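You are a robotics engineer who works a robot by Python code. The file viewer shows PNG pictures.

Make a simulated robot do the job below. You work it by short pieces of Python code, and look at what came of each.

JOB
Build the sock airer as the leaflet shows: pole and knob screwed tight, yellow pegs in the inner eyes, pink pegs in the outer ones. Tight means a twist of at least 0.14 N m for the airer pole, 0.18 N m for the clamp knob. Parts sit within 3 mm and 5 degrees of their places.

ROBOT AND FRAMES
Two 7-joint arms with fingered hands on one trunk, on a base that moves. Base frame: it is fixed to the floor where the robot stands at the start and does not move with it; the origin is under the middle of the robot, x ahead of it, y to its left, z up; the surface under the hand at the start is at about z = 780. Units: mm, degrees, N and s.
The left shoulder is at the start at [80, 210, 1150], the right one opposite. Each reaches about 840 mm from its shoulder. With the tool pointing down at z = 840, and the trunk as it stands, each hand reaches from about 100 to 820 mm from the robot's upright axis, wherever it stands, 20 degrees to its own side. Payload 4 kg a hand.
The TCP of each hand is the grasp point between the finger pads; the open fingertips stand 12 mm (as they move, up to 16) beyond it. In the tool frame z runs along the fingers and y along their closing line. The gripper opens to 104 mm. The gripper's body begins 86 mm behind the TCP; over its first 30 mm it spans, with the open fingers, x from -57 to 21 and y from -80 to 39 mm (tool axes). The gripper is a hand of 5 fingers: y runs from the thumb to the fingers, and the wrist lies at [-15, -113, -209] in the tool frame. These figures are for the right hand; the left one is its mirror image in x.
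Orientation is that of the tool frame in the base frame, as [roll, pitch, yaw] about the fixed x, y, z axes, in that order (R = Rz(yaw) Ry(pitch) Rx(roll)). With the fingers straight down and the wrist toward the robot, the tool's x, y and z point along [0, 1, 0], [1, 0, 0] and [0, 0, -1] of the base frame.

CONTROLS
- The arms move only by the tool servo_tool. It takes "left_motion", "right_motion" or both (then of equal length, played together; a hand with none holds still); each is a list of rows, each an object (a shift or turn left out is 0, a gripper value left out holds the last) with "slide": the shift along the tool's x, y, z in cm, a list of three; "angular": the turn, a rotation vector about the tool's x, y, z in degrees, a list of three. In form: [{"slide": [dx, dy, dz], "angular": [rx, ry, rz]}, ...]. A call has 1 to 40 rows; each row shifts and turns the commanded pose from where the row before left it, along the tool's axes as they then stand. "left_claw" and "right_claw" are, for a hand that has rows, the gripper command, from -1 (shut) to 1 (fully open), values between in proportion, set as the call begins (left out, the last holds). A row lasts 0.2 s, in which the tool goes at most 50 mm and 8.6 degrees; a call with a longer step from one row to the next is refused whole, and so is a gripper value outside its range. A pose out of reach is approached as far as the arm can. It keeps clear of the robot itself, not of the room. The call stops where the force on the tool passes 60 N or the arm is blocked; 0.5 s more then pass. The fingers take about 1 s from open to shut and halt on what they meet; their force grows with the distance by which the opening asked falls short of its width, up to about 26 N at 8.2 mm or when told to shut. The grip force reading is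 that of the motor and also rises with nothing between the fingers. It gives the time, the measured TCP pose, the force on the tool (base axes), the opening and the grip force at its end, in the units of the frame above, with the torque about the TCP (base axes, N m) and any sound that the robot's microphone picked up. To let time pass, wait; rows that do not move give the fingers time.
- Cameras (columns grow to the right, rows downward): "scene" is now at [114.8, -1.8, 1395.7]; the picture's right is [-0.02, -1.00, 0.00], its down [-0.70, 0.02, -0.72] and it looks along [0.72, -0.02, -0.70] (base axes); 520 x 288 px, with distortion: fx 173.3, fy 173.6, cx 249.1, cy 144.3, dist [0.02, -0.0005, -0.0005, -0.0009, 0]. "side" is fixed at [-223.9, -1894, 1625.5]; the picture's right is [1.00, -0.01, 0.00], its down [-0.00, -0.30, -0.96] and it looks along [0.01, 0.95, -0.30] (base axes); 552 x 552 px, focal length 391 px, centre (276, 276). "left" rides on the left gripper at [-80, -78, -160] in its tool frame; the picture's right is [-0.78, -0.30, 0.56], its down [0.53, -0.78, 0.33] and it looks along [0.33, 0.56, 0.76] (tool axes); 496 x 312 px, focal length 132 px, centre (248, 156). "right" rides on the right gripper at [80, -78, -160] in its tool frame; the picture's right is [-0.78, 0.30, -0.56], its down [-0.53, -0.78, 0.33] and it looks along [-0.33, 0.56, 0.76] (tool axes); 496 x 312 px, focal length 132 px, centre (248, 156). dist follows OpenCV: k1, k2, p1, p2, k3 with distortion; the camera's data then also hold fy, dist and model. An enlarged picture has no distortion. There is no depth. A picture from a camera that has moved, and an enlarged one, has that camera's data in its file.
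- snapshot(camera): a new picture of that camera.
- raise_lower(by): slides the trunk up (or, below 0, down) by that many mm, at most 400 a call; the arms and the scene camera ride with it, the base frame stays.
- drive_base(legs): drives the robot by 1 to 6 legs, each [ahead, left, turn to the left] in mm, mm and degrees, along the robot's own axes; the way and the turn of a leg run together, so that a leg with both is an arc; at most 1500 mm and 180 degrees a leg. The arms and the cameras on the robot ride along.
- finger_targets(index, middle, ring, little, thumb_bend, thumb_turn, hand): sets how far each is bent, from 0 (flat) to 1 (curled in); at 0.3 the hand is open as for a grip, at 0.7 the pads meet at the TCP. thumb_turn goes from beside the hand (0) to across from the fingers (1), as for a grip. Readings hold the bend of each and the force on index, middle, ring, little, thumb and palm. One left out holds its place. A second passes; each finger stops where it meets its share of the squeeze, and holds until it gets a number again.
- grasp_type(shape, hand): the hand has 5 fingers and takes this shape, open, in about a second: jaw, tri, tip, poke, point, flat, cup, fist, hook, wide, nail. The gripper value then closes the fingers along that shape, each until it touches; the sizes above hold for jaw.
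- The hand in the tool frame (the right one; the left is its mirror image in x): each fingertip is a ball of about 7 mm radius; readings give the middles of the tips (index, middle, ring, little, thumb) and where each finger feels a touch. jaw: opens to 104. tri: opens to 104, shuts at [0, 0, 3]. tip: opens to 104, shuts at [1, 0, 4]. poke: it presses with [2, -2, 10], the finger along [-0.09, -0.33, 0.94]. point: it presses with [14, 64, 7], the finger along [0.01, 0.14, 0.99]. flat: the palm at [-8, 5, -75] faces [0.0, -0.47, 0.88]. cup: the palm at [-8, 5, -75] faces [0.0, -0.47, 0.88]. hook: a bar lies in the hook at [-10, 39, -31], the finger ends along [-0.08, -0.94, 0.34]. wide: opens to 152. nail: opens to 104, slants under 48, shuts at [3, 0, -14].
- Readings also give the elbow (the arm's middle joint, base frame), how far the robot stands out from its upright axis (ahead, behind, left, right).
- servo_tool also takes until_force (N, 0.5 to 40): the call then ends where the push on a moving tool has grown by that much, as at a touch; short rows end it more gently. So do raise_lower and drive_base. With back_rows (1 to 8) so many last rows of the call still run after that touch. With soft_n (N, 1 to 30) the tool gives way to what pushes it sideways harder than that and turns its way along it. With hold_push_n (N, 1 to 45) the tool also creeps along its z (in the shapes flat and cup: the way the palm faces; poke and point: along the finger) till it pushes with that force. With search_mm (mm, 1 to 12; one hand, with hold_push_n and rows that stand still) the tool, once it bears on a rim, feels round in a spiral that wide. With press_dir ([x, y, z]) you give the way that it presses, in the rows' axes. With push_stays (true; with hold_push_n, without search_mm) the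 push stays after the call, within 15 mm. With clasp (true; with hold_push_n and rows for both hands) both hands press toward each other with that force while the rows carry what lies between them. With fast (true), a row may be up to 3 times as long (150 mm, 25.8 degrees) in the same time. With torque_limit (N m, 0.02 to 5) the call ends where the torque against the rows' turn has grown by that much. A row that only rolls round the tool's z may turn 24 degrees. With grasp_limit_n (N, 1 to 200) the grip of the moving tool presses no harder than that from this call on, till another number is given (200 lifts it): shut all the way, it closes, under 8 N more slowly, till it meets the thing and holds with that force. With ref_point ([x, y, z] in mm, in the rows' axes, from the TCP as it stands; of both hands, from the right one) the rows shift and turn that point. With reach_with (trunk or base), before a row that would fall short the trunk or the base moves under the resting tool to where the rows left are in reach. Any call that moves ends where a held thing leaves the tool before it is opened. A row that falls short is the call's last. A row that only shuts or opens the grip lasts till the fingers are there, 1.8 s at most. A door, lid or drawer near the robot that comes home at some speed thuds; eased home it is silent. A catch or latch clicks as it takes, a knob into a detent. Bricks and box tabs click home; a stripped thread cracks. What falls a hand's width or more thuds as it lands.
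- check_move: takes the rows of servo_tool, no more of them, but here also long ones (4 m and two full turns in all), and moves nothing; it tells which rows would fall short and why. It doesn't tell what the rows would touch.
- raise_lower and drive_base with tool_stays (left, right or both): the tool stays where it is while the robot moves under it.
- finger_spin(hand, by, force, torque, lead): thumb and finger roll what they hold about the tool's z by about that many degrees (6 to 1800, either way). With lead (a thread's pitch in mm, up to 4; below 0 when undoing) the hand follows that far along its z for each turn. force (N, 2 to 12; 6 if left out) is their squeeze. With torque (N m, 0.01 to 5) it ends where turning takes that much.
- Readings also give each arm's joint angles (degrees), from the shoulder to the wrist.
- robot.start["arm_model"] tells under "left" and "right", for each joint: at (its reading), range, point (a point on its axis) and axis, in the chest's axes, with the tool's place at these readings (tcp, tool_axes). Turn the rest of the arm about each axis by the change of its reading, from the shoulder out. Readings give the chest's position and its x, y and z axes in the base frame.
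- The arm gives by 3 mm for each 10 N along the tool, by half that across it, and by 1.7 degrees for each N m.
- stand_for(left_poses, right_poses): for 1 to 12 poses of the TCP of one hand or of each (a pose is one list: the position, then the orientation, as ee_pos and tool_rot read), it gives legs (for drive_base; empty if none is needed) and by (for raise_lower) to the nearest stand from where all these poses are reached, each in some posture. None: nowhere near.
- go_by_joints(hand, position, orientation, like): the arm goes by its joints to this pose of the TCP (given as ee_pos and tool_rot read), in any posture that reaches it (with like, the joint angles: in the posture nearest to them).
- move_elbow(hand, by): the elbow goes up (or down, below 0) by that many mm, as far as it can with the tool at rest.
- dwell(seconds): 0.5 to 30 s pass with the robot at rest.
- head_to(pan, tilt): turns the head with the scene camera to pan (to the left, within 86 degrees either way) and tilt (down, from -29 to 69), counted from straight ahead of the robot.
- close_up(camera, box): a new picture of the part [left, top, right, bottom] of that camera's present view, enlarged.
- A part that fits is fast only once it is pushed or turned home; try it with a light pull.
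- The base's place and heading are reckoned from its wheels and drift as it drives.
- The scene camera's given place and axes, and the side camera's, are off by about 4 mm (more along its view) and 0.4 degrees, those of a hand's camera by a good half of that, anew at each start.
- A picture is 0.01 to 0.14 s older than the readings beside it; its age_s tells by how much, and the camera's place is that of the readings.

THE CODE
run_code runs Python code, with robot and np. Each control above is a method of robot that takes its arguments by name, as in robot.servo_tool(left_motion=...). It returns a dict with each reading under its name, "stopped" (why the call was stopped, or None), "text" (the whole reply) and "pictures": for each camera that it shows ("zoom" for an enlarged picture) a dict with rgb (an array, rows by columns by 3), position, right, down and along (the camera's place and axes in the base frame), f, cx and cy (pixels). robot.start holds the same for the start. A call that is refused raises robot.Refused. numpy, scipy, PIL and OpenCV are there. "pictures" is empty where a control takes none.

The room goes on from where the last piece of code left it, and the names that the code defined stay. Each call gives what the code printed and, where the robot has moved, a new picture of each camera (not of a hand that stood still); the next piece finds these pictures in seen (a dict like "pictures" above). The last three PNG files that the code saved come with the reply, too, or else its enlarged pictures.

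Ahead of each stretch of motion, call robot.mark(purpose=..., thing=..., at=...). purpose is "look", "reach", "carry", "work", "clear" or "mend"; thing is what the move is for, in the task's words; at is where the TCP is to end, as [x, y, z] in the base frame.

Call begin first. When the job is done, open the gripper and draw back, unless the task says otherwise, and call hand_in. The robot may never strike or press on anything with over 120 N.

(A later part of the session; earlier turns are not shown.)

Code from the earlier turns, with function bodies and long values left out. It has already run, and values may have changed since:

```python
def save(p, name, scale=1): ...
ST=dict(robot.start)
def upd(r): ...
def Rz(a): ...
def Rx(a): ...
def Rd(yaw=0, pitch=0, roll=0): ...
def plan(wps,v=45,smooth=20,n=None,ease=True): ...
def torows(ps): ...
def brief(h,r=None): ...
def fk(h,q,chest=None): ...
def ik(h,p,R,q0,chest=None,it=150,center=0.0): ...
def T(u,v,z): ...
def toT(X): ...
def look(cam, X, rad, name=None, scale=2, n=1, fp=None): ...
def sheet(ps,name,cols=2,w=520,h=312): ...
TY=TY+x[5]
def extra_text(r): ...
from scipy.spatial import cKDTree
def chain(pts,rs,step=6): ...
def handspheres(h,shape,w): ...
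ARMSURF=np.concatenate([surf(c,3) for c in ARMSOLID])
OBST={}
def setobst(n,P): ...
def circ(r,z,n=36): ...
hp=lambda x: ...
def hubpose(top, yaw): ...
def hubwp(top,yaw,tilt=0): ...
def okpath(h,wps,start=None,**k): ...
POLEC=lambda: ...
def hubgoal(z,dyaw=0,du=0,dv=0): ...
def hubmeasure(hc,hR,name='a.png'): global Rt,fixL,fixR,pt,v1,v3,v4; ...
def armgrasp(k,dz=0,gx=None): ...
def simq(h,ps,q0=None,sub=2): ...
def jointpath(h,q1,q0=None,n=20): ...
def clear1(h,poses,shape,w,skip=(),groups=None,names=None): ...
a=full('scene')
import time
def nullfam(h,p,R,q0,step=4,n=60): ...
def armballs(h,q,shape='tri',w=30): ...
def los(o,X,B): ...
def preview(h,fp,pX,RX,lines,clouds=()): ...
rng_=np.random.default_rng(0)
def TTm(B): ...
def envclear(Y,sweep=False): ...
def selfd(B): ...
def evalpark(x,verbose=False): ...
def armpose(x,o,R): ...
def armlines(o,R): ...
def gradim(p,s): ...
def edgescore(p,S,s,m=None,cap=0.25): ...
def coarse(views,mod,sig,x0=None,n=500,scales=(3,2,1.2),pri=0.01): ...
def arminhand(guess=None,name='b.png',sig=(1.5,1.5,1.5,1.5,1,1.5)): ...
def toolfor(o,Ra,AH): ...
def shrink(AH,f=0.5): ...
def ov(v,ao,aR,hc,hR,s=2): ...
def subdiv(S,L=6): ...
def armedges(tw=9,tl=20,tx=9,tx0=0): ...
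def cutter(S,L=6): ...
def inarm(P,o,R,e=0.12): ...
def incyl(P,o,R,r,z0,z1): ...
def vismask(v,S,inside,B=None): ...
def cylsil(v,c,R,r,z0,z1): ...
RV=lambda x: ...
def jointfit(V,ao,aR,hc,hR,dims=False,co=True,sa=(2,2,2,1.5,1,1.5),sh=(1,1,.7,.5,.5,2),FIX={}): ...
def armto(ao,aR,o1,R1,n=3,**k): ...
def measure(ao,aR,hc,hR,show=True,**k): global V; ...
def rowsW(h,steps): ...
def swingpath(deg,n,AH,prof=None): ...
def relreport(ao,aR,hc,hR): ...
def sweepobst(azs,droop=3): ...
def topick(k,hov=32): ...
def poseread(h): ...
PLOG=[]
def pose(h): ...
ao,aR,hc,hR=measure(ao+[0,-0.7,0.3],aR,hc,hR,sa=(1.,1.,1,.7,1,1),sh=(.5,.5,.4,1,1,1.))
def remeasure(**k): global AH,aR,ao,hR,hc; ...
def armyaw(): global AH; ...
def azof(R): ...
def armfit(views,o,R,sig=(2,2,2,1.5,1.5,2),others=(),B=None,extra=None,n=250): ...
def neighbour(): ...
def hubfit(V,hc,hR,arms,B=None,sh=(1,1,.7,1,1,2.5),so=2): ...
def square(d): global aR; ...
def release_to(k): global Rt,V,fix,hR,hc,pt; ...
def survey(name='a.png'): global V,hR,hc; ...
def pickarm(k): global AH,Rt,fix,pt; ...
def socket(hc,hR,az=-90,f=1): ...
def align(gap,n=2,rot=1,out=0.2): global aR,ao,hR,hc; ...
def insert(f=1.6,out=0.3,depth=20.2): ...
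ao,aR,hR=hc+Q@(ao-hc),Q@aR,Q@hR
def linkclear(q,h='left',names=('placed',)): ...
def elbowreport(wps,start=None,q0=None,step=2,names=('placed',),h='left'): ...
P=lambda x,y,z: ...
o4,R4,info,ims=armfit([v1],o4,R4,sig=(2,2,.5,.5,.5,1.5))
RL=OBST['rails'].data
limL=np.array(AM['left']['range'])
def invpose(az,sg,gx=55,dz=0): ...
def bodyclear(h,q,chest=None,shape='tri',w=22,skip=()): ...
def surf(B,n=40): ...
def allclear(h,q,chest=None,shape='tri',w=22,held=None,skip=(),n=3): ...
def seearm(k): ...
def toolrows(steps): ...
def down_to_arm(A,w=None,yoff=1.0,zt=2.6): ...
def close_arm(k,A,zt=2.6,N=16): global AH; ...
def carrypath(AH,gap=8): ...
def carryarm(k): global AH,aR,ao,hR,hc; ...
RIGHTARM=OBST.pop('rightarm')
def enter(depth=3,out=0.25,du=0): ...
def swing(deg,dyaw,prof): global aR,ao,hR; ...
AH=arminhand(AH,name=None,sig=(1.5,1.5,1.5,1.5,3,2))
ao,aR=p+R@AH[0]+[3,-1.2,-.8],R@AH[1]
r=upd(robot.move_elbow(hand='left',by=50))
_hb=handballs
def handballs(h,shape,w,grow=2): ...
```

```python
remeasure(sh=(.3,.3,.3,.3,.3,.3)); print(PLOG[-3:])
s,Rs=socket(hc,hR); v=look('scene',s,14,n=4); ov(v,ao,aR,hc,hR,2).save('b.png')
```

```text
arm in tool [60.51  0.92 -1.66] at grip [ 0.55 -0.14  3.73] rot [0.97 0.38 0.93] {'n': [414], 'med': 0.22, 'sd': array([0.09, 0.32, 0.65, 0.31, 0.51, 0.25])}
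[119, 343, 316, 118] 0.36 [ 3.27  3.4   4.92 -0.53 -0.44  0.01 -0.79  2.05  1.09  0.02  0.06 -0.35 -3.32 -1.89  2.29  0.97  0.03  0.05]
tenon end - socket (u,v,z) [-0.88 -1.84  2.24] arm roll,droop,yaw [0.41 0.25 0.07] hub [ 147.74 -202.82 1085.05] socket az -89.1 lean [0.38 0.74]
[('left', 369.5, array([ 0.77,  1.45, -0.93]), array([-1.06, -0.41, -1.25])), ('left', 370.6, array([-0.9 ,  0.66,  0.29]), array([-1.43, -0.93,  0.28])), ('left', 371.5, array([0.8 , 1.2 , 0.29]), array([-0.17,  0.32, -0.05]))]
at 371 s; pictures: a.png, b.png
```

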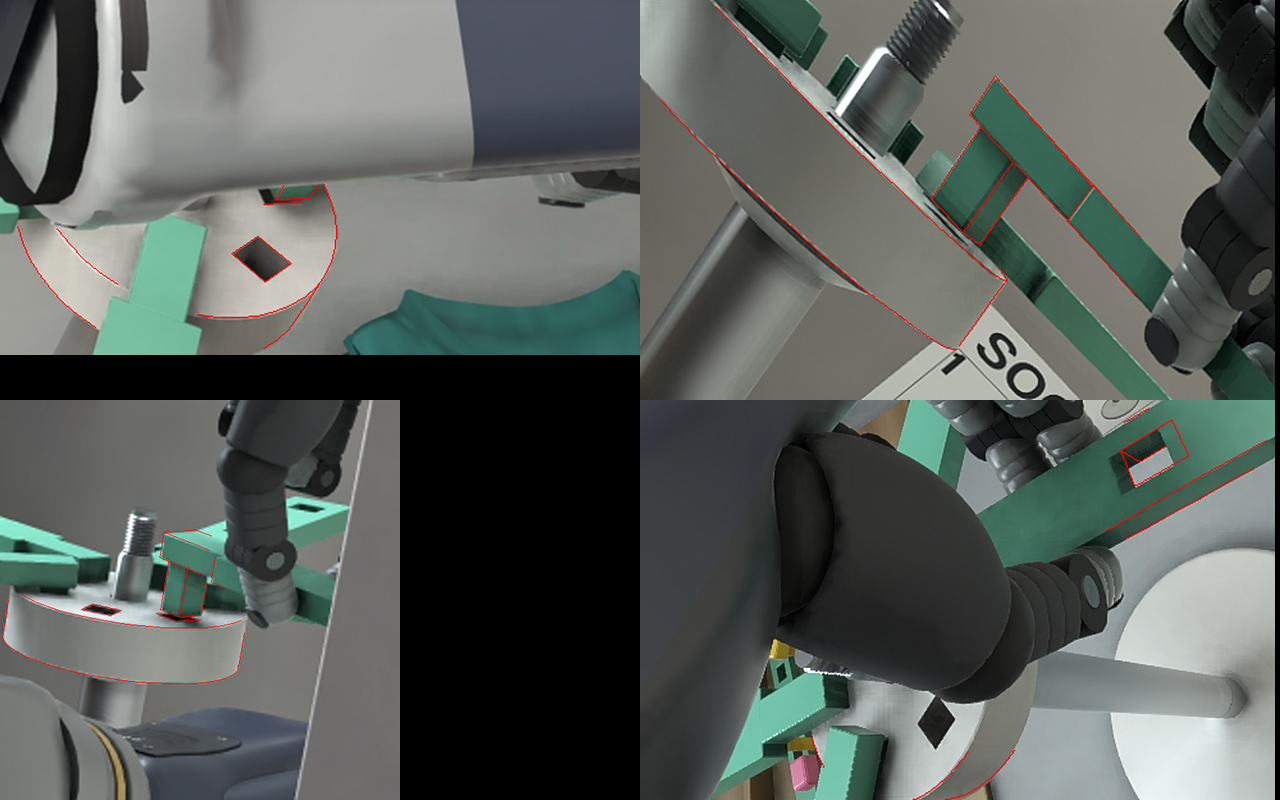

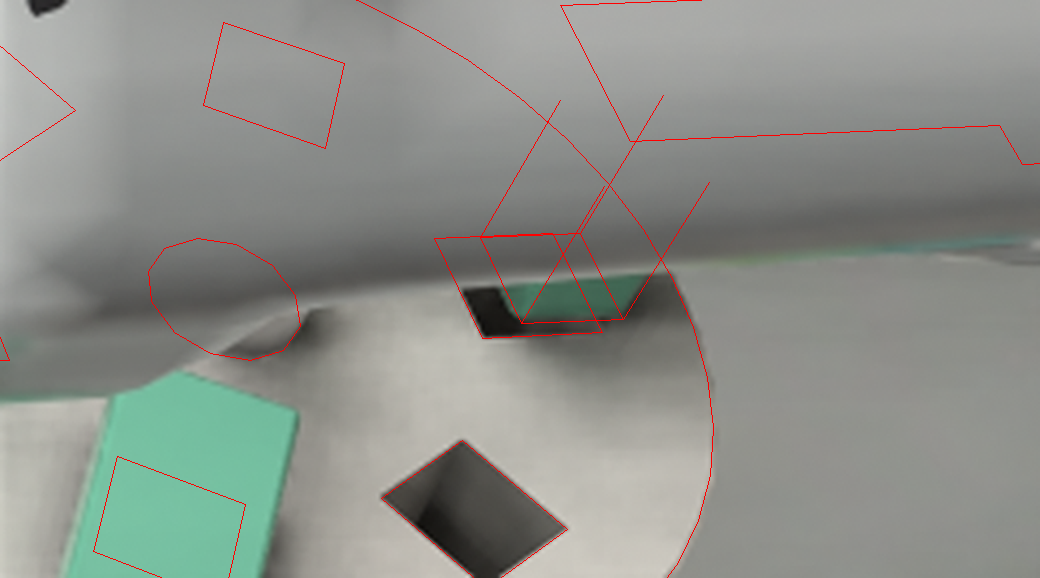

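```python
def creep(gap=0.9,out=0.15,n=4):
    s,Rs=socket(hc,hR,azof(aR)); tip=ao+aR@[0,0,-30]; d=Rz(-TY)@(s+Rs@[out,0,gap]-tip); print('cmd',d)
    r=upd(robot.servo_tool(left_motion=rowsW('left',[d/n]*n),until_force=2)); brief('left'); remeasure(sh=(.3,.3,.3,.3,.3,.3))
creep()
```

```text
cmd [ 0.89  1.7  -1.34]
left t 372.7 pos [771.6, -339.7, 1117.9] rot [179.1, 1.5, 101.1] F [1.4, -0.8, -0.2] T [0.04, 0.04, 0.01] open 16.2 grip 16.4 ff [6.3, 8.0, 0.0, 0.0, 14.3, 0.1] q [-46.9, 99.4, -91.6, 43.9, 59.6, -94.9, 89.5] elbow [626.8, -42.8, 1297.7] stopped None
arm in tool [60.56  0.89 -1.43] at grip [ 0.59 -0.16  3.85] rot [1.01 0.28 0.92] {'n': [415], 'med': 0.23, 'sd': array([0.1 , 0.36, 0.73, 0.31, 0.54, 0.26])}
[153, 356, 318, 129] 0.36 [ 2.98  3.01  5.11 -0.49 -0.67  0.95 -1.02  1.65  1.23  0.    0.11 -0.03 -2.99  0.91  0.86 -0.1   0.01  0.25]
tenon end - socket (u,v,z) [0.27 1.11 0.95] arm roll,droop,yaw [ 0.5   0.13 -0.4 ] hub [ 147.75 -202.79 1085.  ] socket az -89.1 lean [0.42 0.75]
at 373 s; pictures: scene, side, a.png
```

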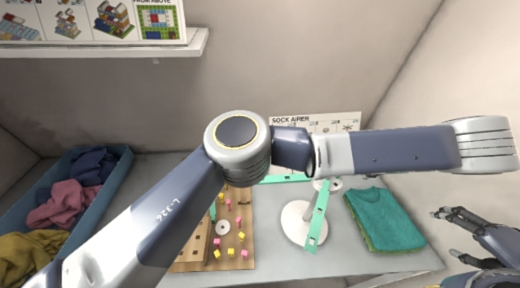

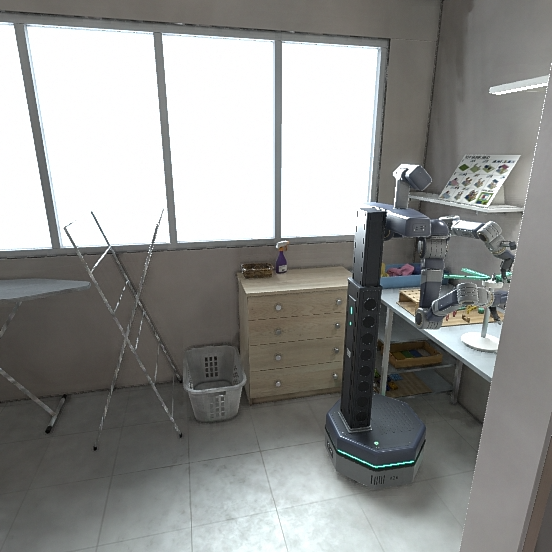

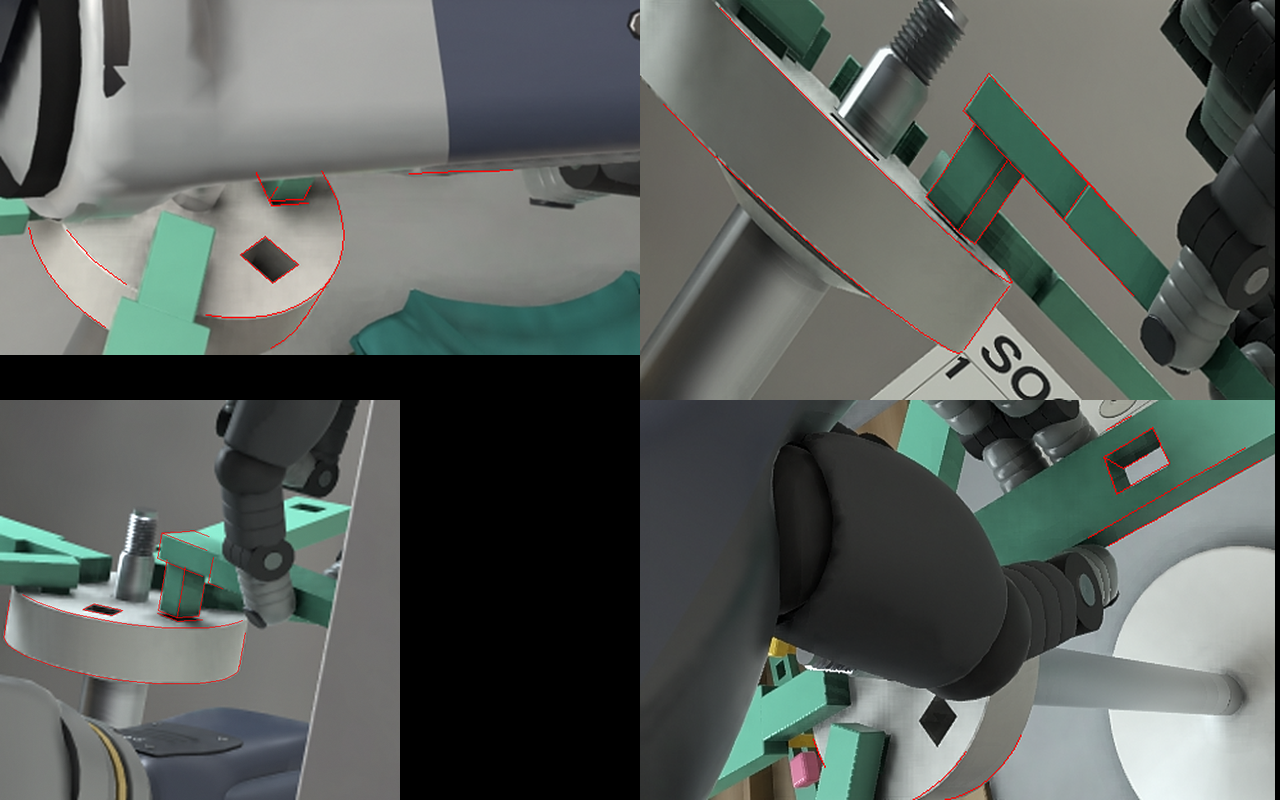

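```python
r=upd(robot.servo_tool(left_motion=rowsW('left',[(-0.1,-0.33,-0.1)]*2),until_force=2)); brief('left'); remeasure(sh=(.3,.3,.3,.3,.3,.3))
```

```text
left t 373.5 pos [771.6, -341.0, 1118.6] rot [179.1, 1.5, 101.1] F [0.2, -0.2, 0.2] T [0.03, -0.01, 0.0] open 15.5 grip 16.2 ff [6.6, 8.3, 0.0, 0.1, 15.0, 0.1] q [-47.3, 99.4, -91.6, 43.5, 59.5, -94.8, 89.3] elbow [626.2, -43.6, 1294.1] stopped None
arm in tool [61.06 -0.55 -0.83] at grip [ 1.06 -0.3   4.09] rot [ 1.11 -0.08 -0.33] {'n': [407], 'med': 0.25, 'sd': array([0.1 , 0.35, 0.7 , 0.32, 0.58, 0.29])}
[130, 337, 316, 127] 0.39 [ 1.53  2.14  5.19 -0.56 -0.53  0.68 -0.91  2.21  1.09  0.02  0.07 -0.49 -3.5   2.13  1.71 -0.04 -0.23  0.06]
tenon end - socket (u,v,z) [-1.46  0.18  0.3 ] arm roll,droop,yaw [-0.07 -0.27  0.98] hub [ 147.84 -202.97 1085.  ] socket az -89.2 lean [0.44 0.7 ]
at 374 s; pictures: scene, side, a.png
```

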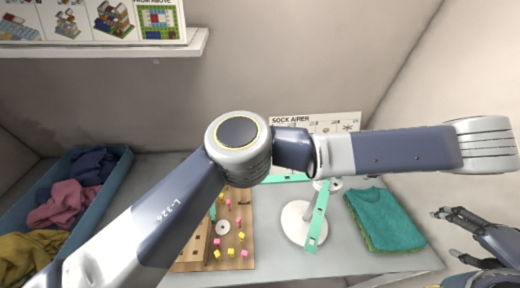

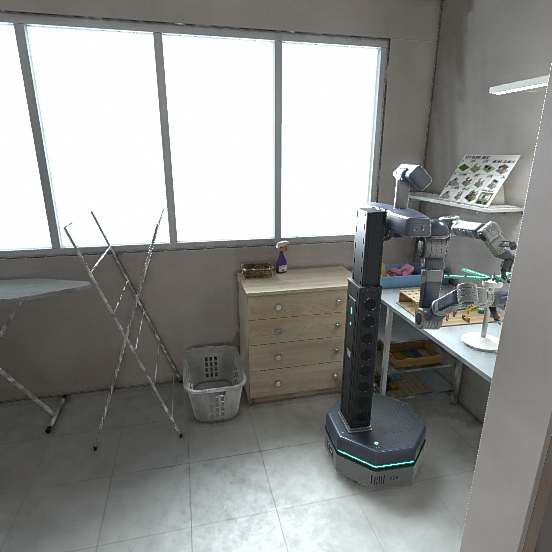

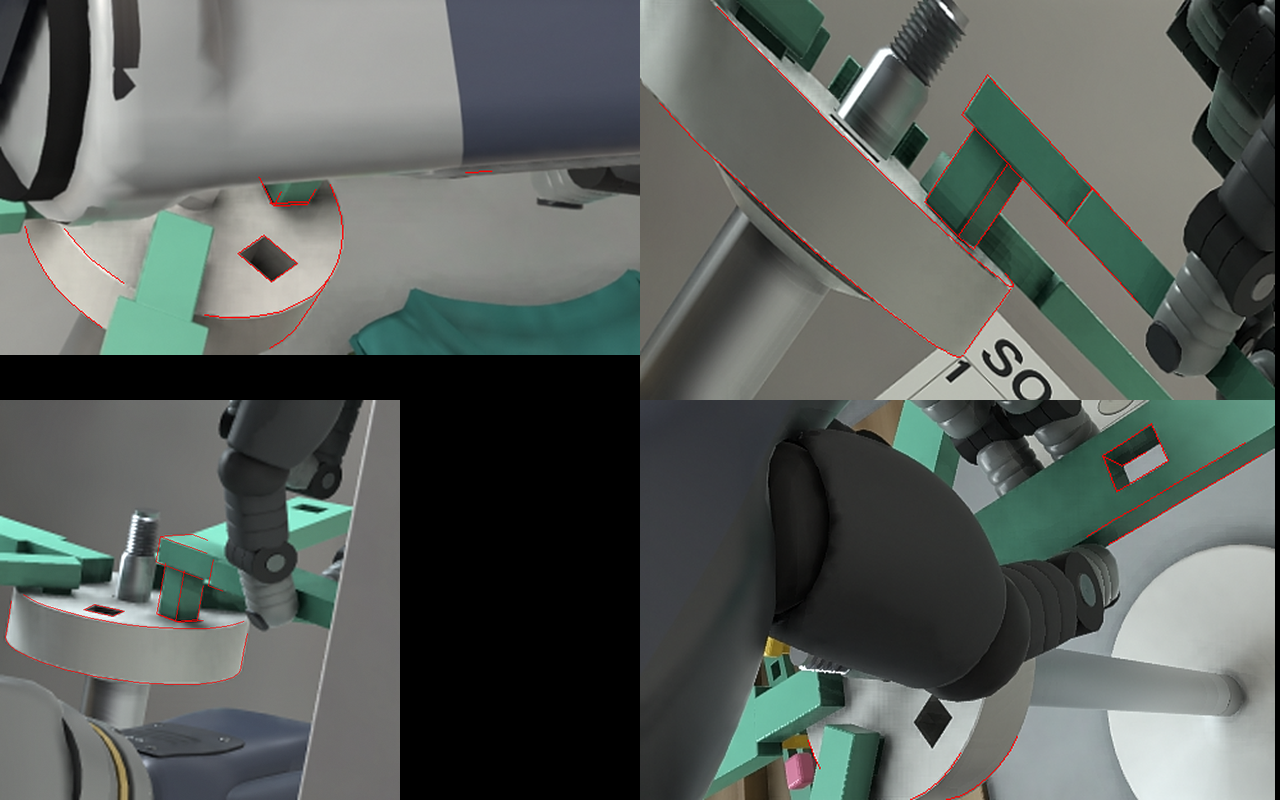

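```python
p,R=pose('left'); ps=[(p+Rz(TY)@[0.25*k,-0.15*k,0],Rz(-0.9*k)@R) for k in (0,.5,1)]
r=upd(robot.servo_tool(left_motion=torows(ps),until_force=2)); brief('left'); remeasure(sh=(.3,.3,.3,.3,.3,.3))
```

```text
left t 374.3 pos [772.2, -340.5, 1116.8] rot [179.1, 1.2, 100.3] F [-0.1, -0.2, -0.8] T [0.0, -0.02, -0.01] open 15.5 grip 16.0 ff [6.8, 8.3, 0.0, 0.0, 15.1, 0.1] q [-46.6, 99.4, -91.5, 44.2, 59.6, -94.4, 88.6] elbow [628.9, -40.0, 1296.0] stopped None
arm in tool [60.6  -1.06 -0.83] at grip [ 0.6  -0.73  4.15] rot [ 1.18 -0.03 -0.41] {'n': [402], 'med': 0.25, 'sd': array([0.1 , 0.36, 0.72, 0.32, 0.56, 0.28])}
[158, 324, 313, 124] 0.39 [ 2.57  2.97  5.26 -0.09 -0.81 -0.05 -1.4   1.48  1.27  0.01 -0.04 -0.94 -2.95  0.16  1.49  0.09 -1.   -0.14]
tenon end - socket (u,v,z) [-0.45  0.54 -0.01] arm roll,droop,yaw [-1.45 -0.41  0.47] hub [ 147.98 -202.82 1085.02] socket az -89.2 lean [0.45 0.87]
at 374 s; pictures: scene, side, a.png
```

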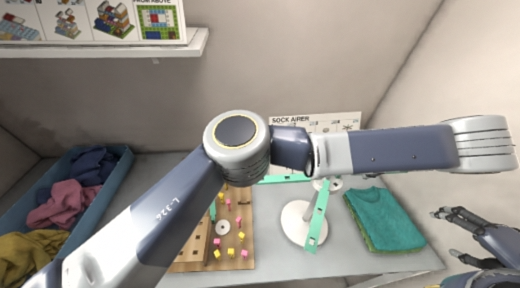

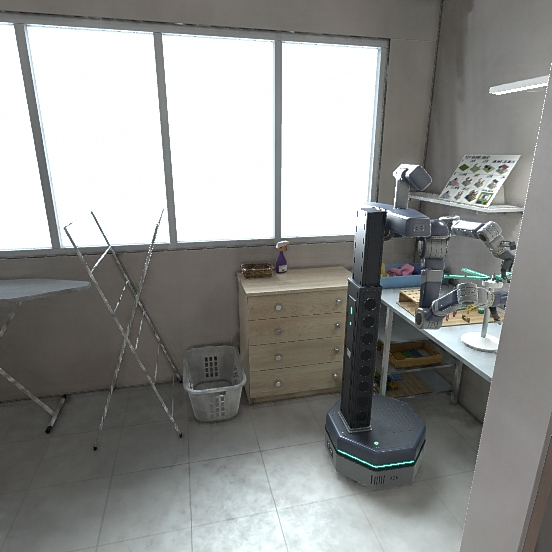

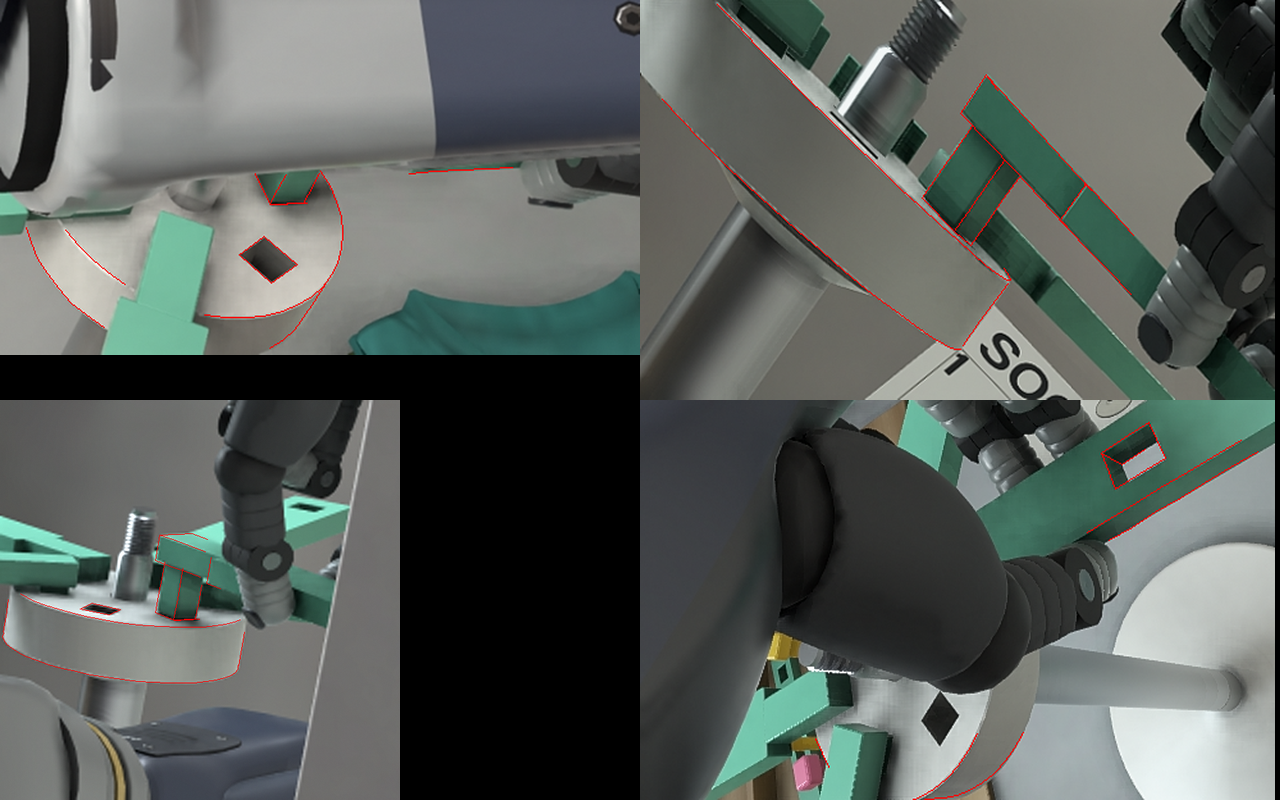

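```python
r=upd(robot.servo_tool(left_motion=rowsW('left',[(0.4,-0.45,-0.1),(0,0,-0.9),(0,0,-1.7)]),until_force=1.6)); brief('left'); remeasure(sh=(.4,.4,.3,.5,.5,.7))
```

```text
left t 375.2 pos [772.2, -340.7, 1115.3] rot [179.2, 1.2, 100.3] F [-0.6, 0.7, -0.4] T [0.02, 0.03, 0.03] open 15.5 grip 16.4 ff [6.8, 8.4, 0.0, 0.0, 15.1, 0.0] q [-46.9, 99.1, -91.5, 43.9, 59.4, -94.2, 88.7] elbow [625.8, -41.0, 1293.4] stopped None
arm in tool [60.5  -0.53 -1.2 ] at grip [ 0.5  -0.25  3.84] rot [ 1.09  0.04 -0.36] {'n': [400], 'med': 0.24, 'sd': array([0.11, 0.38, 0.74, 0.32, 0.59, 0.3 ])}
[134, 318, 286, 122] 0.33 [ 3.    3.    5.36 -0.19 -0.97  0.85 -0.83  2.14  1.07 -0.03  0.04 -0.18 -2.57  2.07  0.29  0.03 -0.04  0.02]
tenon end - socket (u,v,z) [-0.41 -0.36 -2.74] arm roll,droop,yaw [ 0.15 -0.5   0.18] hub [ 147.9  -202.74 1085.  ] socket az -89.2 lean [0.41 0.67]
at 375 s; pictures: scene, side, a.png
```

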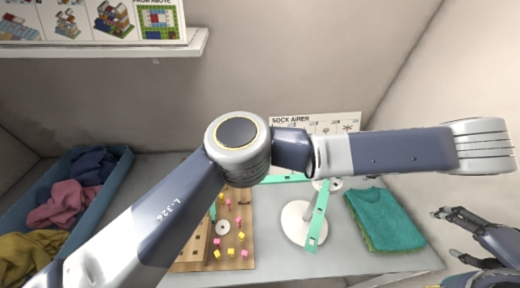

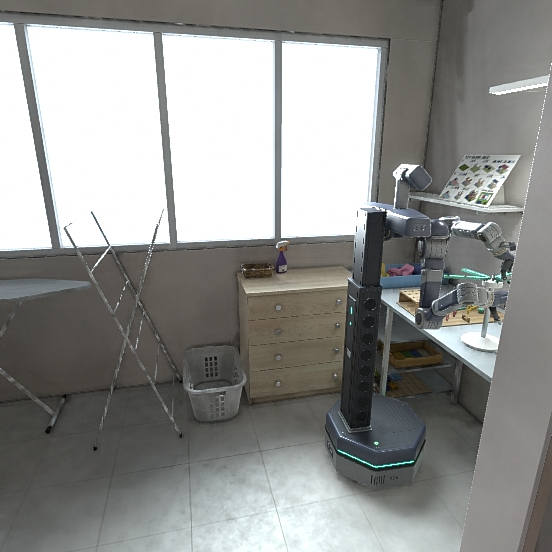

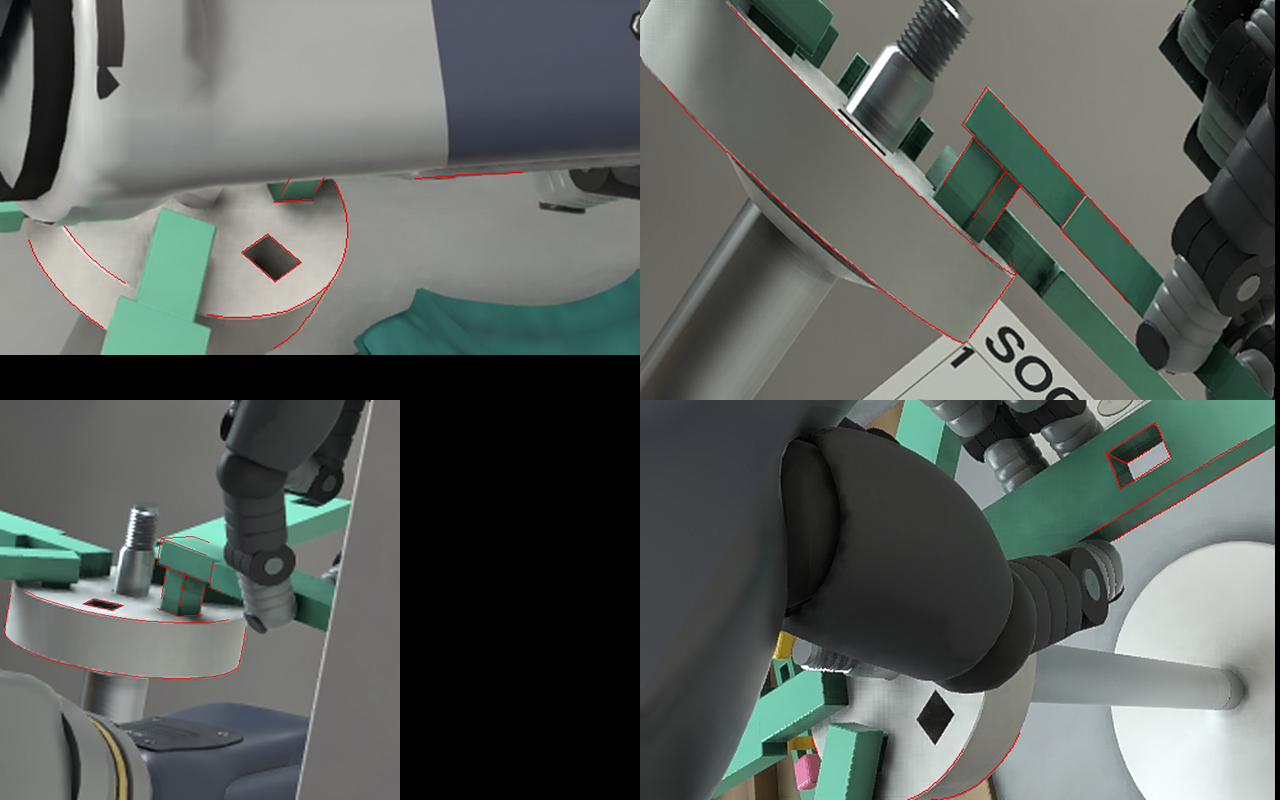

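```python
r=upd(robot.servo_tool(left_motion=rowsW('left',[(0.05,-0.05,-1.5),(0,-0.1,-3),(0,-0.1,-4.5),(0,0,-4.5),(0,0,-2.5),(0,0,-1.4)]),until_force=1.8)); brief('left')
AH=arminhand(AH,name=None,sig=(1.5,1.5,1.5,1.5,3,2)); p,R=pose('left'); ao,aR=p+R@AH[0]+[3,-1.2,-.8],R@AH[1]
X=[hc,ao+aR@[35,0,0],hc-[0,0,15]]; V={c:look(c,X,42,n=2) for c in ('scene','right','side','left')}
sheet([V['scene'],V['right'],V['side'],V['left']],'a.png',2,640,400); relreport(ao,aR,hc,hR)
```

```text
left t 376.7 pos [773.0, -341.6, 1096.5] rot [179.2, 1.2, 100.3] F [-1.0, -1.1, -0.5] T [0.01, 0.0, 0.06] open 15.0 grip 16.3 ff [6.6, 7.8, 0.0, 0.0, 15.0, 0.1] q [-46.6, 97.6, -93.0, 44.8, 59.5, -92.6, 90.4] elbow [630.2, -43.1, 1287.6] stopped None
arm in tool [60.47 -0.14 -1.46] at grip [ 0.55 -0.33  4.42] rot [0.98 0.84 0.09] {'n': [400], 'med': 0.18, 'sd': array([0.11, 0.37, 0.74, 0.32, 0.59, 0.29])}
tenon end - socket (u,v,z) [ -0.37  -0.84 -19.65] arm roll,droop,yaw [ 0.24  0.31 -0.49] hub [ 147.9  -202.74 1085.  ] socket az -89.2 lean [0.41 0.67]
at 377 s; pictures: scene, left, side, a.png
```

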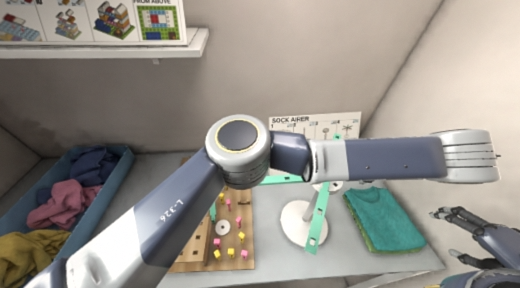

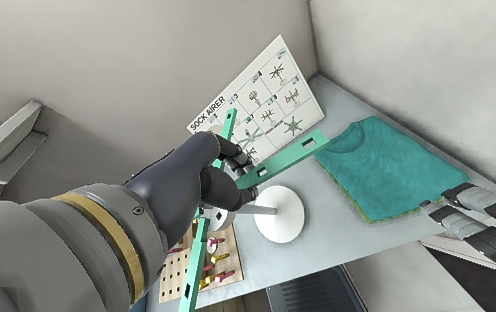

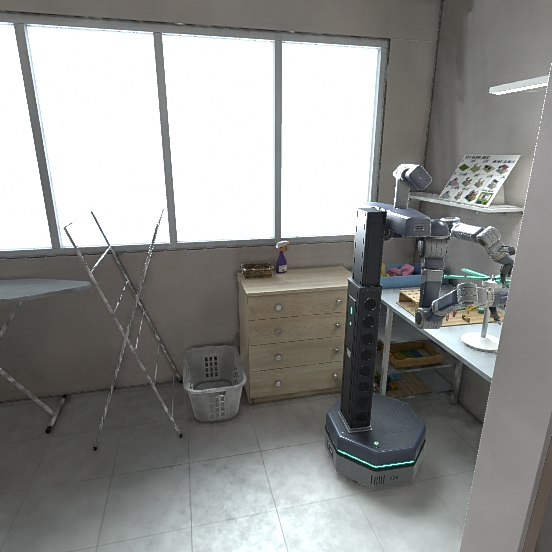

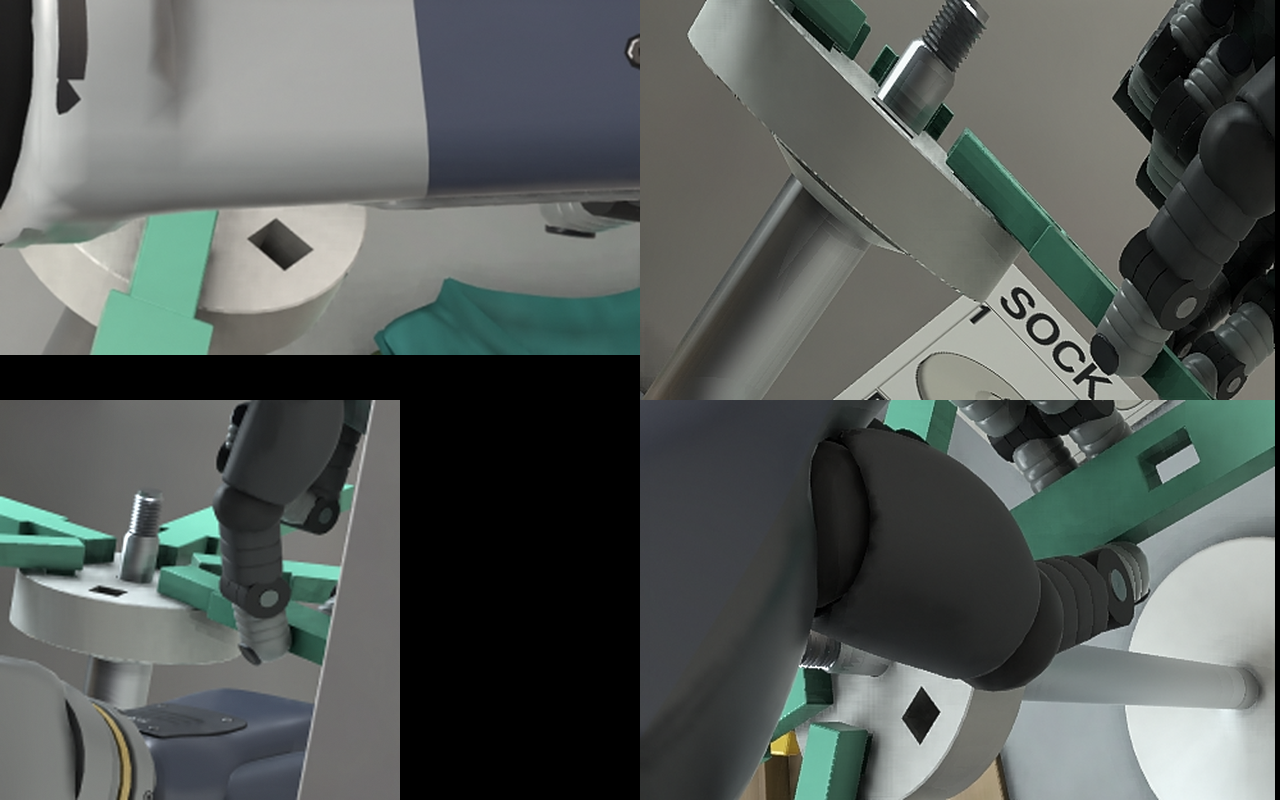

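```python
sweepobst([-30,30,90,150,-89]); OBST['rightarm']=RIGHTARM
GX4=52; AZ4=211
def invp(az,r,z,beta,dy=0):
    p,R=invpose(az,1,r-26.1); p[2]=z; return p+R[:,1]*dy,R@Rx(-beta)
heldinv=ARMSURF@np.eye(3)+[-GX4,0,8.2]   # tip toward +x of the tool, tenon toward -z
def wristpose(W,R): return T(*W)-R@[15,-116,-208],R
pS=(T(290,185+GX4,818),Rd(TY))
qS,e,_=ik('left',*pS,[25,35,-42,90,22,-65,0],center=0); print(qS,e)
def flipR(yaw,pitch,roll):
    # neutral hand axis pitched forward, then rolled about it
    R=Rd(TY+yaw,pitch); n=R@np.array([0,0.6,0.8]); return RV(n*roll)@R
for nm,(p,R) in {'ins':invp(AZ4,26.1+GX4,1088,0),'hover':invp(AZ4,26.1+GX4,1120,0),'out':invp(AZ4,125,1122,0),'mid':invp(AZ4,128,1075,22),'low':invp(AZ4,135,1015,45,-10),'under':invp(AZ4,150,1010,50,-130),'before':invp(AZ4+15,170,1020,50,-250)}.items():
    q,e,pts=ik('left',p,R,[-43,44,-82,36,-111,-88,-22],center=15); print(nm,np.round(toT(p)),'wrist',np.round(toT(pts[5])),round(e,1),np.round(q),np.round(toT(pts[3])),allclear('left',q,held=heldinv,skip=('A4',),n=4))
save(a,'a.png',0.3)
```

```text
[ 36.44  15.93 -41.17  88.03   6.77 -63.2    6.36] 0.2933066214692751
ins [  79. -242. 1088.] wrist [   8. -153.  879.] 0.0 [ -43.   44.  -82.   35. -110.  -89.  -22.] [   3.  107. 1030.] [(1, 'hub', 'held'), (3, 'pole', 'held'), (7, 'placed', 'held'), (38, 'table', 'wrist')]
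hover [  79. -242. 1120.] wrist [   8. -153.  911.] 0.0 [ -37.   45.  -83.   44. -111.  -84.  -27.] [  18.  121. 1035.] [(11, 'placed', 'held'), (13, 'hub', 'held'), (15, 'pole', 'held'), (59, 'P1', 'link')]
out [  39. -266. 1122.] wrist [ -32. -177.  913.] 0.0 [ -46.   45.  -80.   42. -109.  -85.  -31.] [  -1.   96. 1035.] [(32, 'hub', 'held'), (48, 'placed', 'held'), (54, 'pole', 'camera'), (58, 'rightarm', 'wrist')]
mid [  36. -268. 1075.] wrist [ -71. -118.  924.] 0.0 [ -30.   35.  -85.   64. -103.  -64.  -45.] [  -3.  164. 1002.] [(29, 'hub', 'held'), (45, 'placed', 'held'), (50, 'pole', 'held'), (56, 'P1', 'link')]
low [  25. -263. 1015.] wrist [-105.  -75.  947.] 0.0 [-18.  20. -82.  80. -91. -41. -70.] [-59. 221. 966.] [(53, 'hub', 'held'), (54, 'rightarm', 'held'), (65, 'pole', 'held'), (65, 'rack', 'link')]
under [ -49. -168. 1010.] wrist [-182.   24.  962.] 0.0 [   4.   30. -130.  100.  -74.  -68.  -78.] [  1. 260. 997.] [(1, 'rightarm', 'held'), (59, 'placed', 'held'), (75, 'rack', 'link'), (98, 'Y1', 'link')]
before [-152. -151. 1020.] wrist [-330.    1.  972.] 0.0 [ -22.  -12.  -93.   89. -105.  -71.  -89.] [-208.  275.  954.] [(1, 'rightarm', 'held'), (91, 'placed', 'held'), (170, 'table', 'link'), (648, 'wall', 'link')]
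at 377 s; pictures: a.png
```

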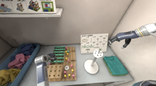

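```python
ALLP=lambda skip: cKDTree(np.vstack([t.data[::max(1,len(t.data)//1500)] for k,t in OBST.items() if k not in skip]))
BIG=ALLP(('A4','A6','rails','Y6')); S_tri,G_tri=handspheres('left','tri',22); S_tri=S_tri[::2]; hs=heldinv[::max(1,len(heldinv)//60)]
def fastclear(q,held=hs,S=S_tri,tree=None):
    p,R,pts,axs=fk('left',q); B=np.vstack([np.c_[S[:,:3]@R.T+p,S[:,3]],np.array(chain([pts[5],pts[3],pts[1]],[48,62,55],40))]+([np.c_[held@R.T+p,np.zeros(len(held))]] if held is not None else [])); B=TTm(B)
    d=((tree or BIG).query(B[:,:3],distance_upper_bound=130)[0]-B[:,3]).min()
    return min(d,(np.hypot(np.clip(-40-0.04*B[:,1]-B[:,0],0,None),np.clip(B[:,2]-783,0,None))-B[:,3]).min(),60)
def mkpath(x): return [(T(*w[:3]),flipR(*w[3:])) for w in np.reshape(x,(-1,6))]
ENDW=[invp(AZ4,128,1075,22),invp(AZ4,122,1124,0)]
def evalflip(x,verbose=False,start=None,q0=None):
    ps=plan([start or pS,((start or pS)[0]+[0,0,60],(start or pS)[1])]+mkpath(x)+ENDW,v=45,smooth=40,ease=False); o=simq('left',ps,qS if q0 is None else q0,sub=1)
    Q=np.array([a_[0] for a_ in o]); e=max(a_[1] for a_ in o); marg=np.minimum(Q-limL[:,0],limL[:,1]-Q).min(1); cl=np.array([fastclear(q) for q in Q[2:-3]])
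    dq=np.abs(np.diff(Q,axis=0)).max()
    if verbose:
        print(len(ps)-1,'rows e',round(e,1),'marg',round(marg.min()),'clear',round(cl.min()),'dq',round(dq))
        for i in range(0,len(o),3): print(i,np.round(toT(ps[i+1][0])),np.round(Q[i]),np.round(o[i][2]),allclear('left',Q[i],held=heldinv,skip=('A4','A6'),n=2))
        print(np.round(Q[-1]))
    return e*5+np.clip(15-marg.min(),0,None)*3+np.clip(50-cl.min(),0,None)*3+np.clip(50-cl,0,None).mean()*2+len(ps)*1.5+np.clip(dq-14,0,None)*2
x=np.array([[280,190,1000,-10,35,-35],[230,120,1050,-20,55,-115],[110,0,1010,-40,62,-178],[35,-200,1010,-59,62,-180]],float).ravel(); c=evalflip(x,True); t1=time.time(); sg=np.tile([20,20,15,8,8,12.],4); n=0
while time.time()-t1<45:
    y=x+sg*rng_.normal(size=24)*(rng_.random(24)<0.25)*rng_.choice([0.4,1]); cy=evalflip(y); n+=1
    if cy<c: x,c=y,cy
print(n,c,np.round(x.reshape(-1,6))); evalflip(x,True); XF=x; save(a,'a.png',0.3)
```

```text
36 rows e 0.1 marg 14 clear 19 dq 8
0 [290. 235. 863.] [ 36.  18. -40.  95.   9. -70.   8.] [-107.  290.  958.] [(43, 'rails', 'held'), (54, 'Y5', 'held')]
3 [285. 212. 942.] [ 40.   9. -37. 109.  15. -62.  11.] [-146.  262.  949.] [(87, 'rails', 'held'), (91, 'Y5', 'held')]
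6 [278. 189. 997.] [ 43.  -2. -34. 116.  24. -48.  13.] [-189.  224.  949.] [(105, 'P6', 'held'), (110, 'rails', 'held')]
9 [ 265.  168. 1015.] [ 45.  -8. -32. 117.  39. -45.  19.] [-210.  201.  954.] [(97, 'rails', 'held'), (99, 'Y4', 'held')]
12 [ 251.  149. 1029.] [ 46. -15. -31. 116.  54. -42.  24.] [-232.  176.  962.] [(48, 'Y4', 'held'), (74, 'P4', 'held')]
15 [ 236.  129. 1043.] [ 46. -22. -32. 114.  69. -38.  26.] [-257.  150.  976.] [(57, 'Y4', 'held'), (61, 'P4', 'held')]
18 [ 208.   98. 1042.] [ 45. -30. -32. 114.  79. -40.  31.] [-287.  124.  998.] [(86, 'rack', 'wrist'), (87, 'P3', 'held')]
21 [ 168.   58. 1029.] [ 42. -38. -30. 112.  87. -47.  39.] [-316.  108. 1024.] [(58, 'placed', 'thumbtip'), (69, 'rack', 'wrist')]
24 [ 127.   16. 1016.] [ 39. -45. -30. 107.  95. -54.  46.] [-340.  101. 1047.] [(46, 'placed', 'thumbtip'), (53, 'Y1', 'wrist')]
27 [  76.  -91. 1010.] [ 38. -49. -40.  99.  94. -53.  44.] [-357.  101. 1064.] [(57, 'Y1', 'camera'), (57, 'Y2', 'camera')]
30 [  37. -215. 1029.] [ 46. -50. -59.  83.  94. -52.  35.] [-336.   77. 1062.] [(32, 'hub', 'held'), (42, 'placed', 'held')]
33 [  38. -265. 1090.] [ 67. -51. -74.  59. 104. -71.  17.] [-271.   25. 1063.] [(26, 'hub', 'held'), (44, 'placed', 'held')]
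[ 81. -52. -82.  43. 106. -85.  10.]
210 64.65476359744562 [[ 271.  199.  999.   -1.   41.  -51.]
 [ 220.  128. 1063.   -7.   52. -114.]
 [  58.   19. 1018.  -40.   56. -147.]
 [ -24. -278. 1001.  -60.   83. -165.]]
34 rows e 0.3 marg 18 clear 47 dq 14
0 [289. 236. 863.] [ 36.  18. -40.  95.   8. -70.   8.] [-107.  290.  958.] [(43, 'rails', 'held'), (55, 'Y5', 'held')]
3 [282. 222. 925.] [ 40.   7. -36. 108.  12. -61.  14.] [-152.  257.  949.] [(70, 'rails', 'held'), (78, 'P6', 'held')]
6 [276. 209. 968.] [ 43.  -6. -34. 115.  15. -44.  20.] [-204.  210.  952.] [(71, 'P6', 'held'), (78, 'rails', 'held')]
9 [ 265.  191. 1005.] [ 44. -17. -35. 118.  21. -29.  28.] [-243.  172.  966.] [(94, 'rails', 'held'), (95, 'P6', 'held')]
12 [ 247.  165. 1029.] [ 43. -23. -33. 120.  34. -26.  35.] [-267.  153.  979.] [(57, 'Y4', 'held'), (86, 'P4', 'held')]
15 [ 228.  140. 1052.] [ 39. -29. -33. 121.  49. -19.  40.] [-294.  142.  995.] [(65, 'Y4', 'held'), (69, 'P4', 'held')]
18 [ 174.   97. 1050.] [ 18. -36. -22. 122.  79. -17.  31.] [-347.  181. 1018.] [(79, 'P3', 'held'), (82, 'placed', 'thumbtip')]
21 [  96.   44. 1028.] [ 12. -47. -16. 118. 105. -34.  18.] [-388.  192. 1056.] [(68, 'Y2', 'curled'), (68, 'placed', 'thumbtip')]
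24 [  37.  -59. 1013.] [ 15. -46. -30. 104. 115. -45.   9.] [-384.  186. 1052.] [(62, 'P1', 'palm'), (66, 'placed', 'thumbtip')]
27 [   1. -188. 1006.] [ 34. -39. -58.  77. 124. -53.  -3.] [-335.  140. 1021.] [(41, 'rightarm', 'held'), (47, 'placed', 'held')]
30 [  18. -270. 1054.] [ 60. -40. -86.  59. 124. -59.   6.] [-277.   78. 1019.] [(46, 'hub', 'held'), (52, 'rightarm', 'wrist')]
33 [  42. -265. 1124.] [ 81. -46. -99.  43. 123. -79.   7.] [-215.   28. 1036.] [(30, 'hub', 'held'), (46, 'placed', 'held')]
[ 81. -46. -99.  43. 123. -79.   7.]
at 377 s; pictures: a.png
```

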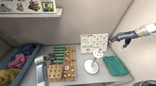

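```python
_hs=handspheres
def handspheres(h,shape,w):
    S,G=_hs(h,shape,w)
    if shape=='tri':
        E=np.array(sum([chain([(x,w/2+7.3,4),(x,w/2+23,-7),(x,w/2+31,-28)],[8,8.5,10],4) for x in (8.5,-8.5)],[]),float); S=np.vstack([S,E]); G=np.concatenate([G,['fingers']*len(E)])
    return S,G
setobst('rails',np.vstack([np.array([[u,v+dv,z] for u in np.arange(190,491,3) for dv in (-3,0,3) for z in (790,797,803,809.6)]) for v in (210.5,312)]+[RL[RL[:,1]<100]]))
def grasp4(gx,yaw,roll,dy=0,dz=0):
    R=Rd(TY+9.85+yaw,0,roll); c=o4+R4@[gx,dy,0]; c[2]=786+7.6+dz; return c-R@[0,0,3.5],R
res=[]
for yaw in (-90,90):
    for gx in (60,70,82,95,110):
        for roll in (-40,-30,-20,-10,0,10,20,30,40):
            ps=[grasp4(gx,yaw,roll,dz=dz) for dz in (0,15,30)]; c=clear1('left',ps,'tip',29,skip=('A4','A6','rightarm','placed')); p,R=ps[0]; S,G=handspheres('left','tip',29); k=~np.isin(G,['thumbtip','indextip']); zc=((S[k,:3]@R.T+p)[:,2]-S[k,3]-786).min()
            res.append((min(c[0],zc),yaw,gx,roll,c,round(zc,1)))
res.sort(key=lambda a_:-a_[0])
for r_ in res[:14]: print(r_)
save(a,'a.png',0.3)
```

```text
(2.2, 90, 82, 10, (2.2, 'Y4', 'thumb'), np.float64(13.6))
(1.5, 90, 82, 20, (1.5, 'rails', 'index'), np.float64(12.7))
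(1.4, 90, 95, 0, (1.4, 'rails', 'index'), np.float64(14.1))
(1.0, 90, 70, 30, (1.0, 'Y4', 'thumb'), np.float64(11.3))
(0.5, 90, 95, 10, (0.5, 'rails', 'index'), np.float64(13.6))
(-0.1, 90, 110, -10, (-0.1, 'rails', 'index'), np.float64(14.1))
(-0.3, 90, 82, 30, (-0.3, 'rails', 'index'), np.float64(11.3))
(-0.6, 90, 95, 20, (-0.6, 'rails', 'index'), np.float64(12.7))
(-0.7, -90, 82, -20, (-0.7, 'rails', 'thumb'), np.float64(13.7))
(-0.8, 90, 110, 0, (-0.8, 'rails', 'index'), np.float64(14.1))
(-1.1, -90, 70, -40, (-1.1, 'rails', 'thumb'), np.float64(11.4))
(-1.2, -90, 70, -30, (-1.2, 'Y4', 'index'), np.float64(12.8))
(-1.3, 90, 70, 40, (-1.3, 'rails', 'index'), np.float64(9.5))
(-1.4, -90, 95, 0, (-1.4, 'rails', 'thumb'), np.float64(14.1))
at 377 s; pictures: a.png
```

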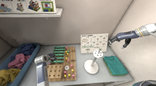

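```python
res=[]
for yaw in (-90,90):
  for w in (26,28):
    for gx in (70,76,82,88,95,102):
        for roll in range(-40,41,5):
          for dy in (-1.5,0,1.5):
            ps=[grasp4(gx,yaw,roll,dy=dy,dz=dz) for dz in (0,12,25)]
            c1=clear1('left',ps,'tip',w,names=('rails',)); c2=clear1('left',ps,'tip',w,names=('Y4','Y5','P4','rack','Y6','P6'))
            res.append((min(c1[0]*2.5+2,c2[0]),yaw,w,gx,roll,dy,c1,c2))
res.sort(key=lambda a_:-a_[0])
for y in (-90,90):
    for r_ in [r_ for r_ in res if r_[1]==y][:6]: print(r_)
save(a,'a.png',0.3)
```

```text
(4.25, -90, 26, 76, -35, 1.5, (0.9, 'rails', 'thumb'), (4.4, 'Y4', 'index'))
(4.0, -90, 26, 82, -30, 1.5, (0.8, 'rails', 'thumb'), (6.9, 'Y4', 'index'))
(4.0, -90, 26, 82, -25, 1.5, (1.2, 'rails', 'thumb'), (4.0, 'Y4', 'index'))
(3.75, -90, 26, 88, -20, 1.5, (0.7, 'rails', 'thumb'), (6.4, 'Y4', 'index'))
(3.5, -90, 26, 88, -15, 1.5, (1.0, 'rails', 'thumb'), (3.5, 'Y4', 'index'))
(3.25, -90, 28, 82, -25, 1.5, (0.5, 'rails', 'thumb'), (3.9, 'Y4', 'index'))
(9.75, 90, 26, 95, 5, 1.5, (3.1, 'rails', 'index'), (11.2, 'Y4', 'thumb'))
(8.5, 90, 28, 95, 5, 1.5, (2.6, 'rails', 'index'), (11.1, 'Y4', 'thumb'))
(8.25, 90, 26, 102, 0, 1.5, (2.5, 'rails', 'index'), (10.9, 'Y5', 'thumb'))
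(7.75, 90, 26, 88, 10, 0, (2.3, 'rails', 'index'), (7.9, 'Y4', 'thumb'))
(7.7, 90, 26, 82, 20, 0, (2.3, 'rails', 'index'), (7.7, 'Y4', 'thumb'))
(7.6, 90, 26, 102, -5, 1.5, (2.8, 'rails', 'index'), (7.6, 'Y4', 'thumb'))
at 377 s; pictures: a.png
```

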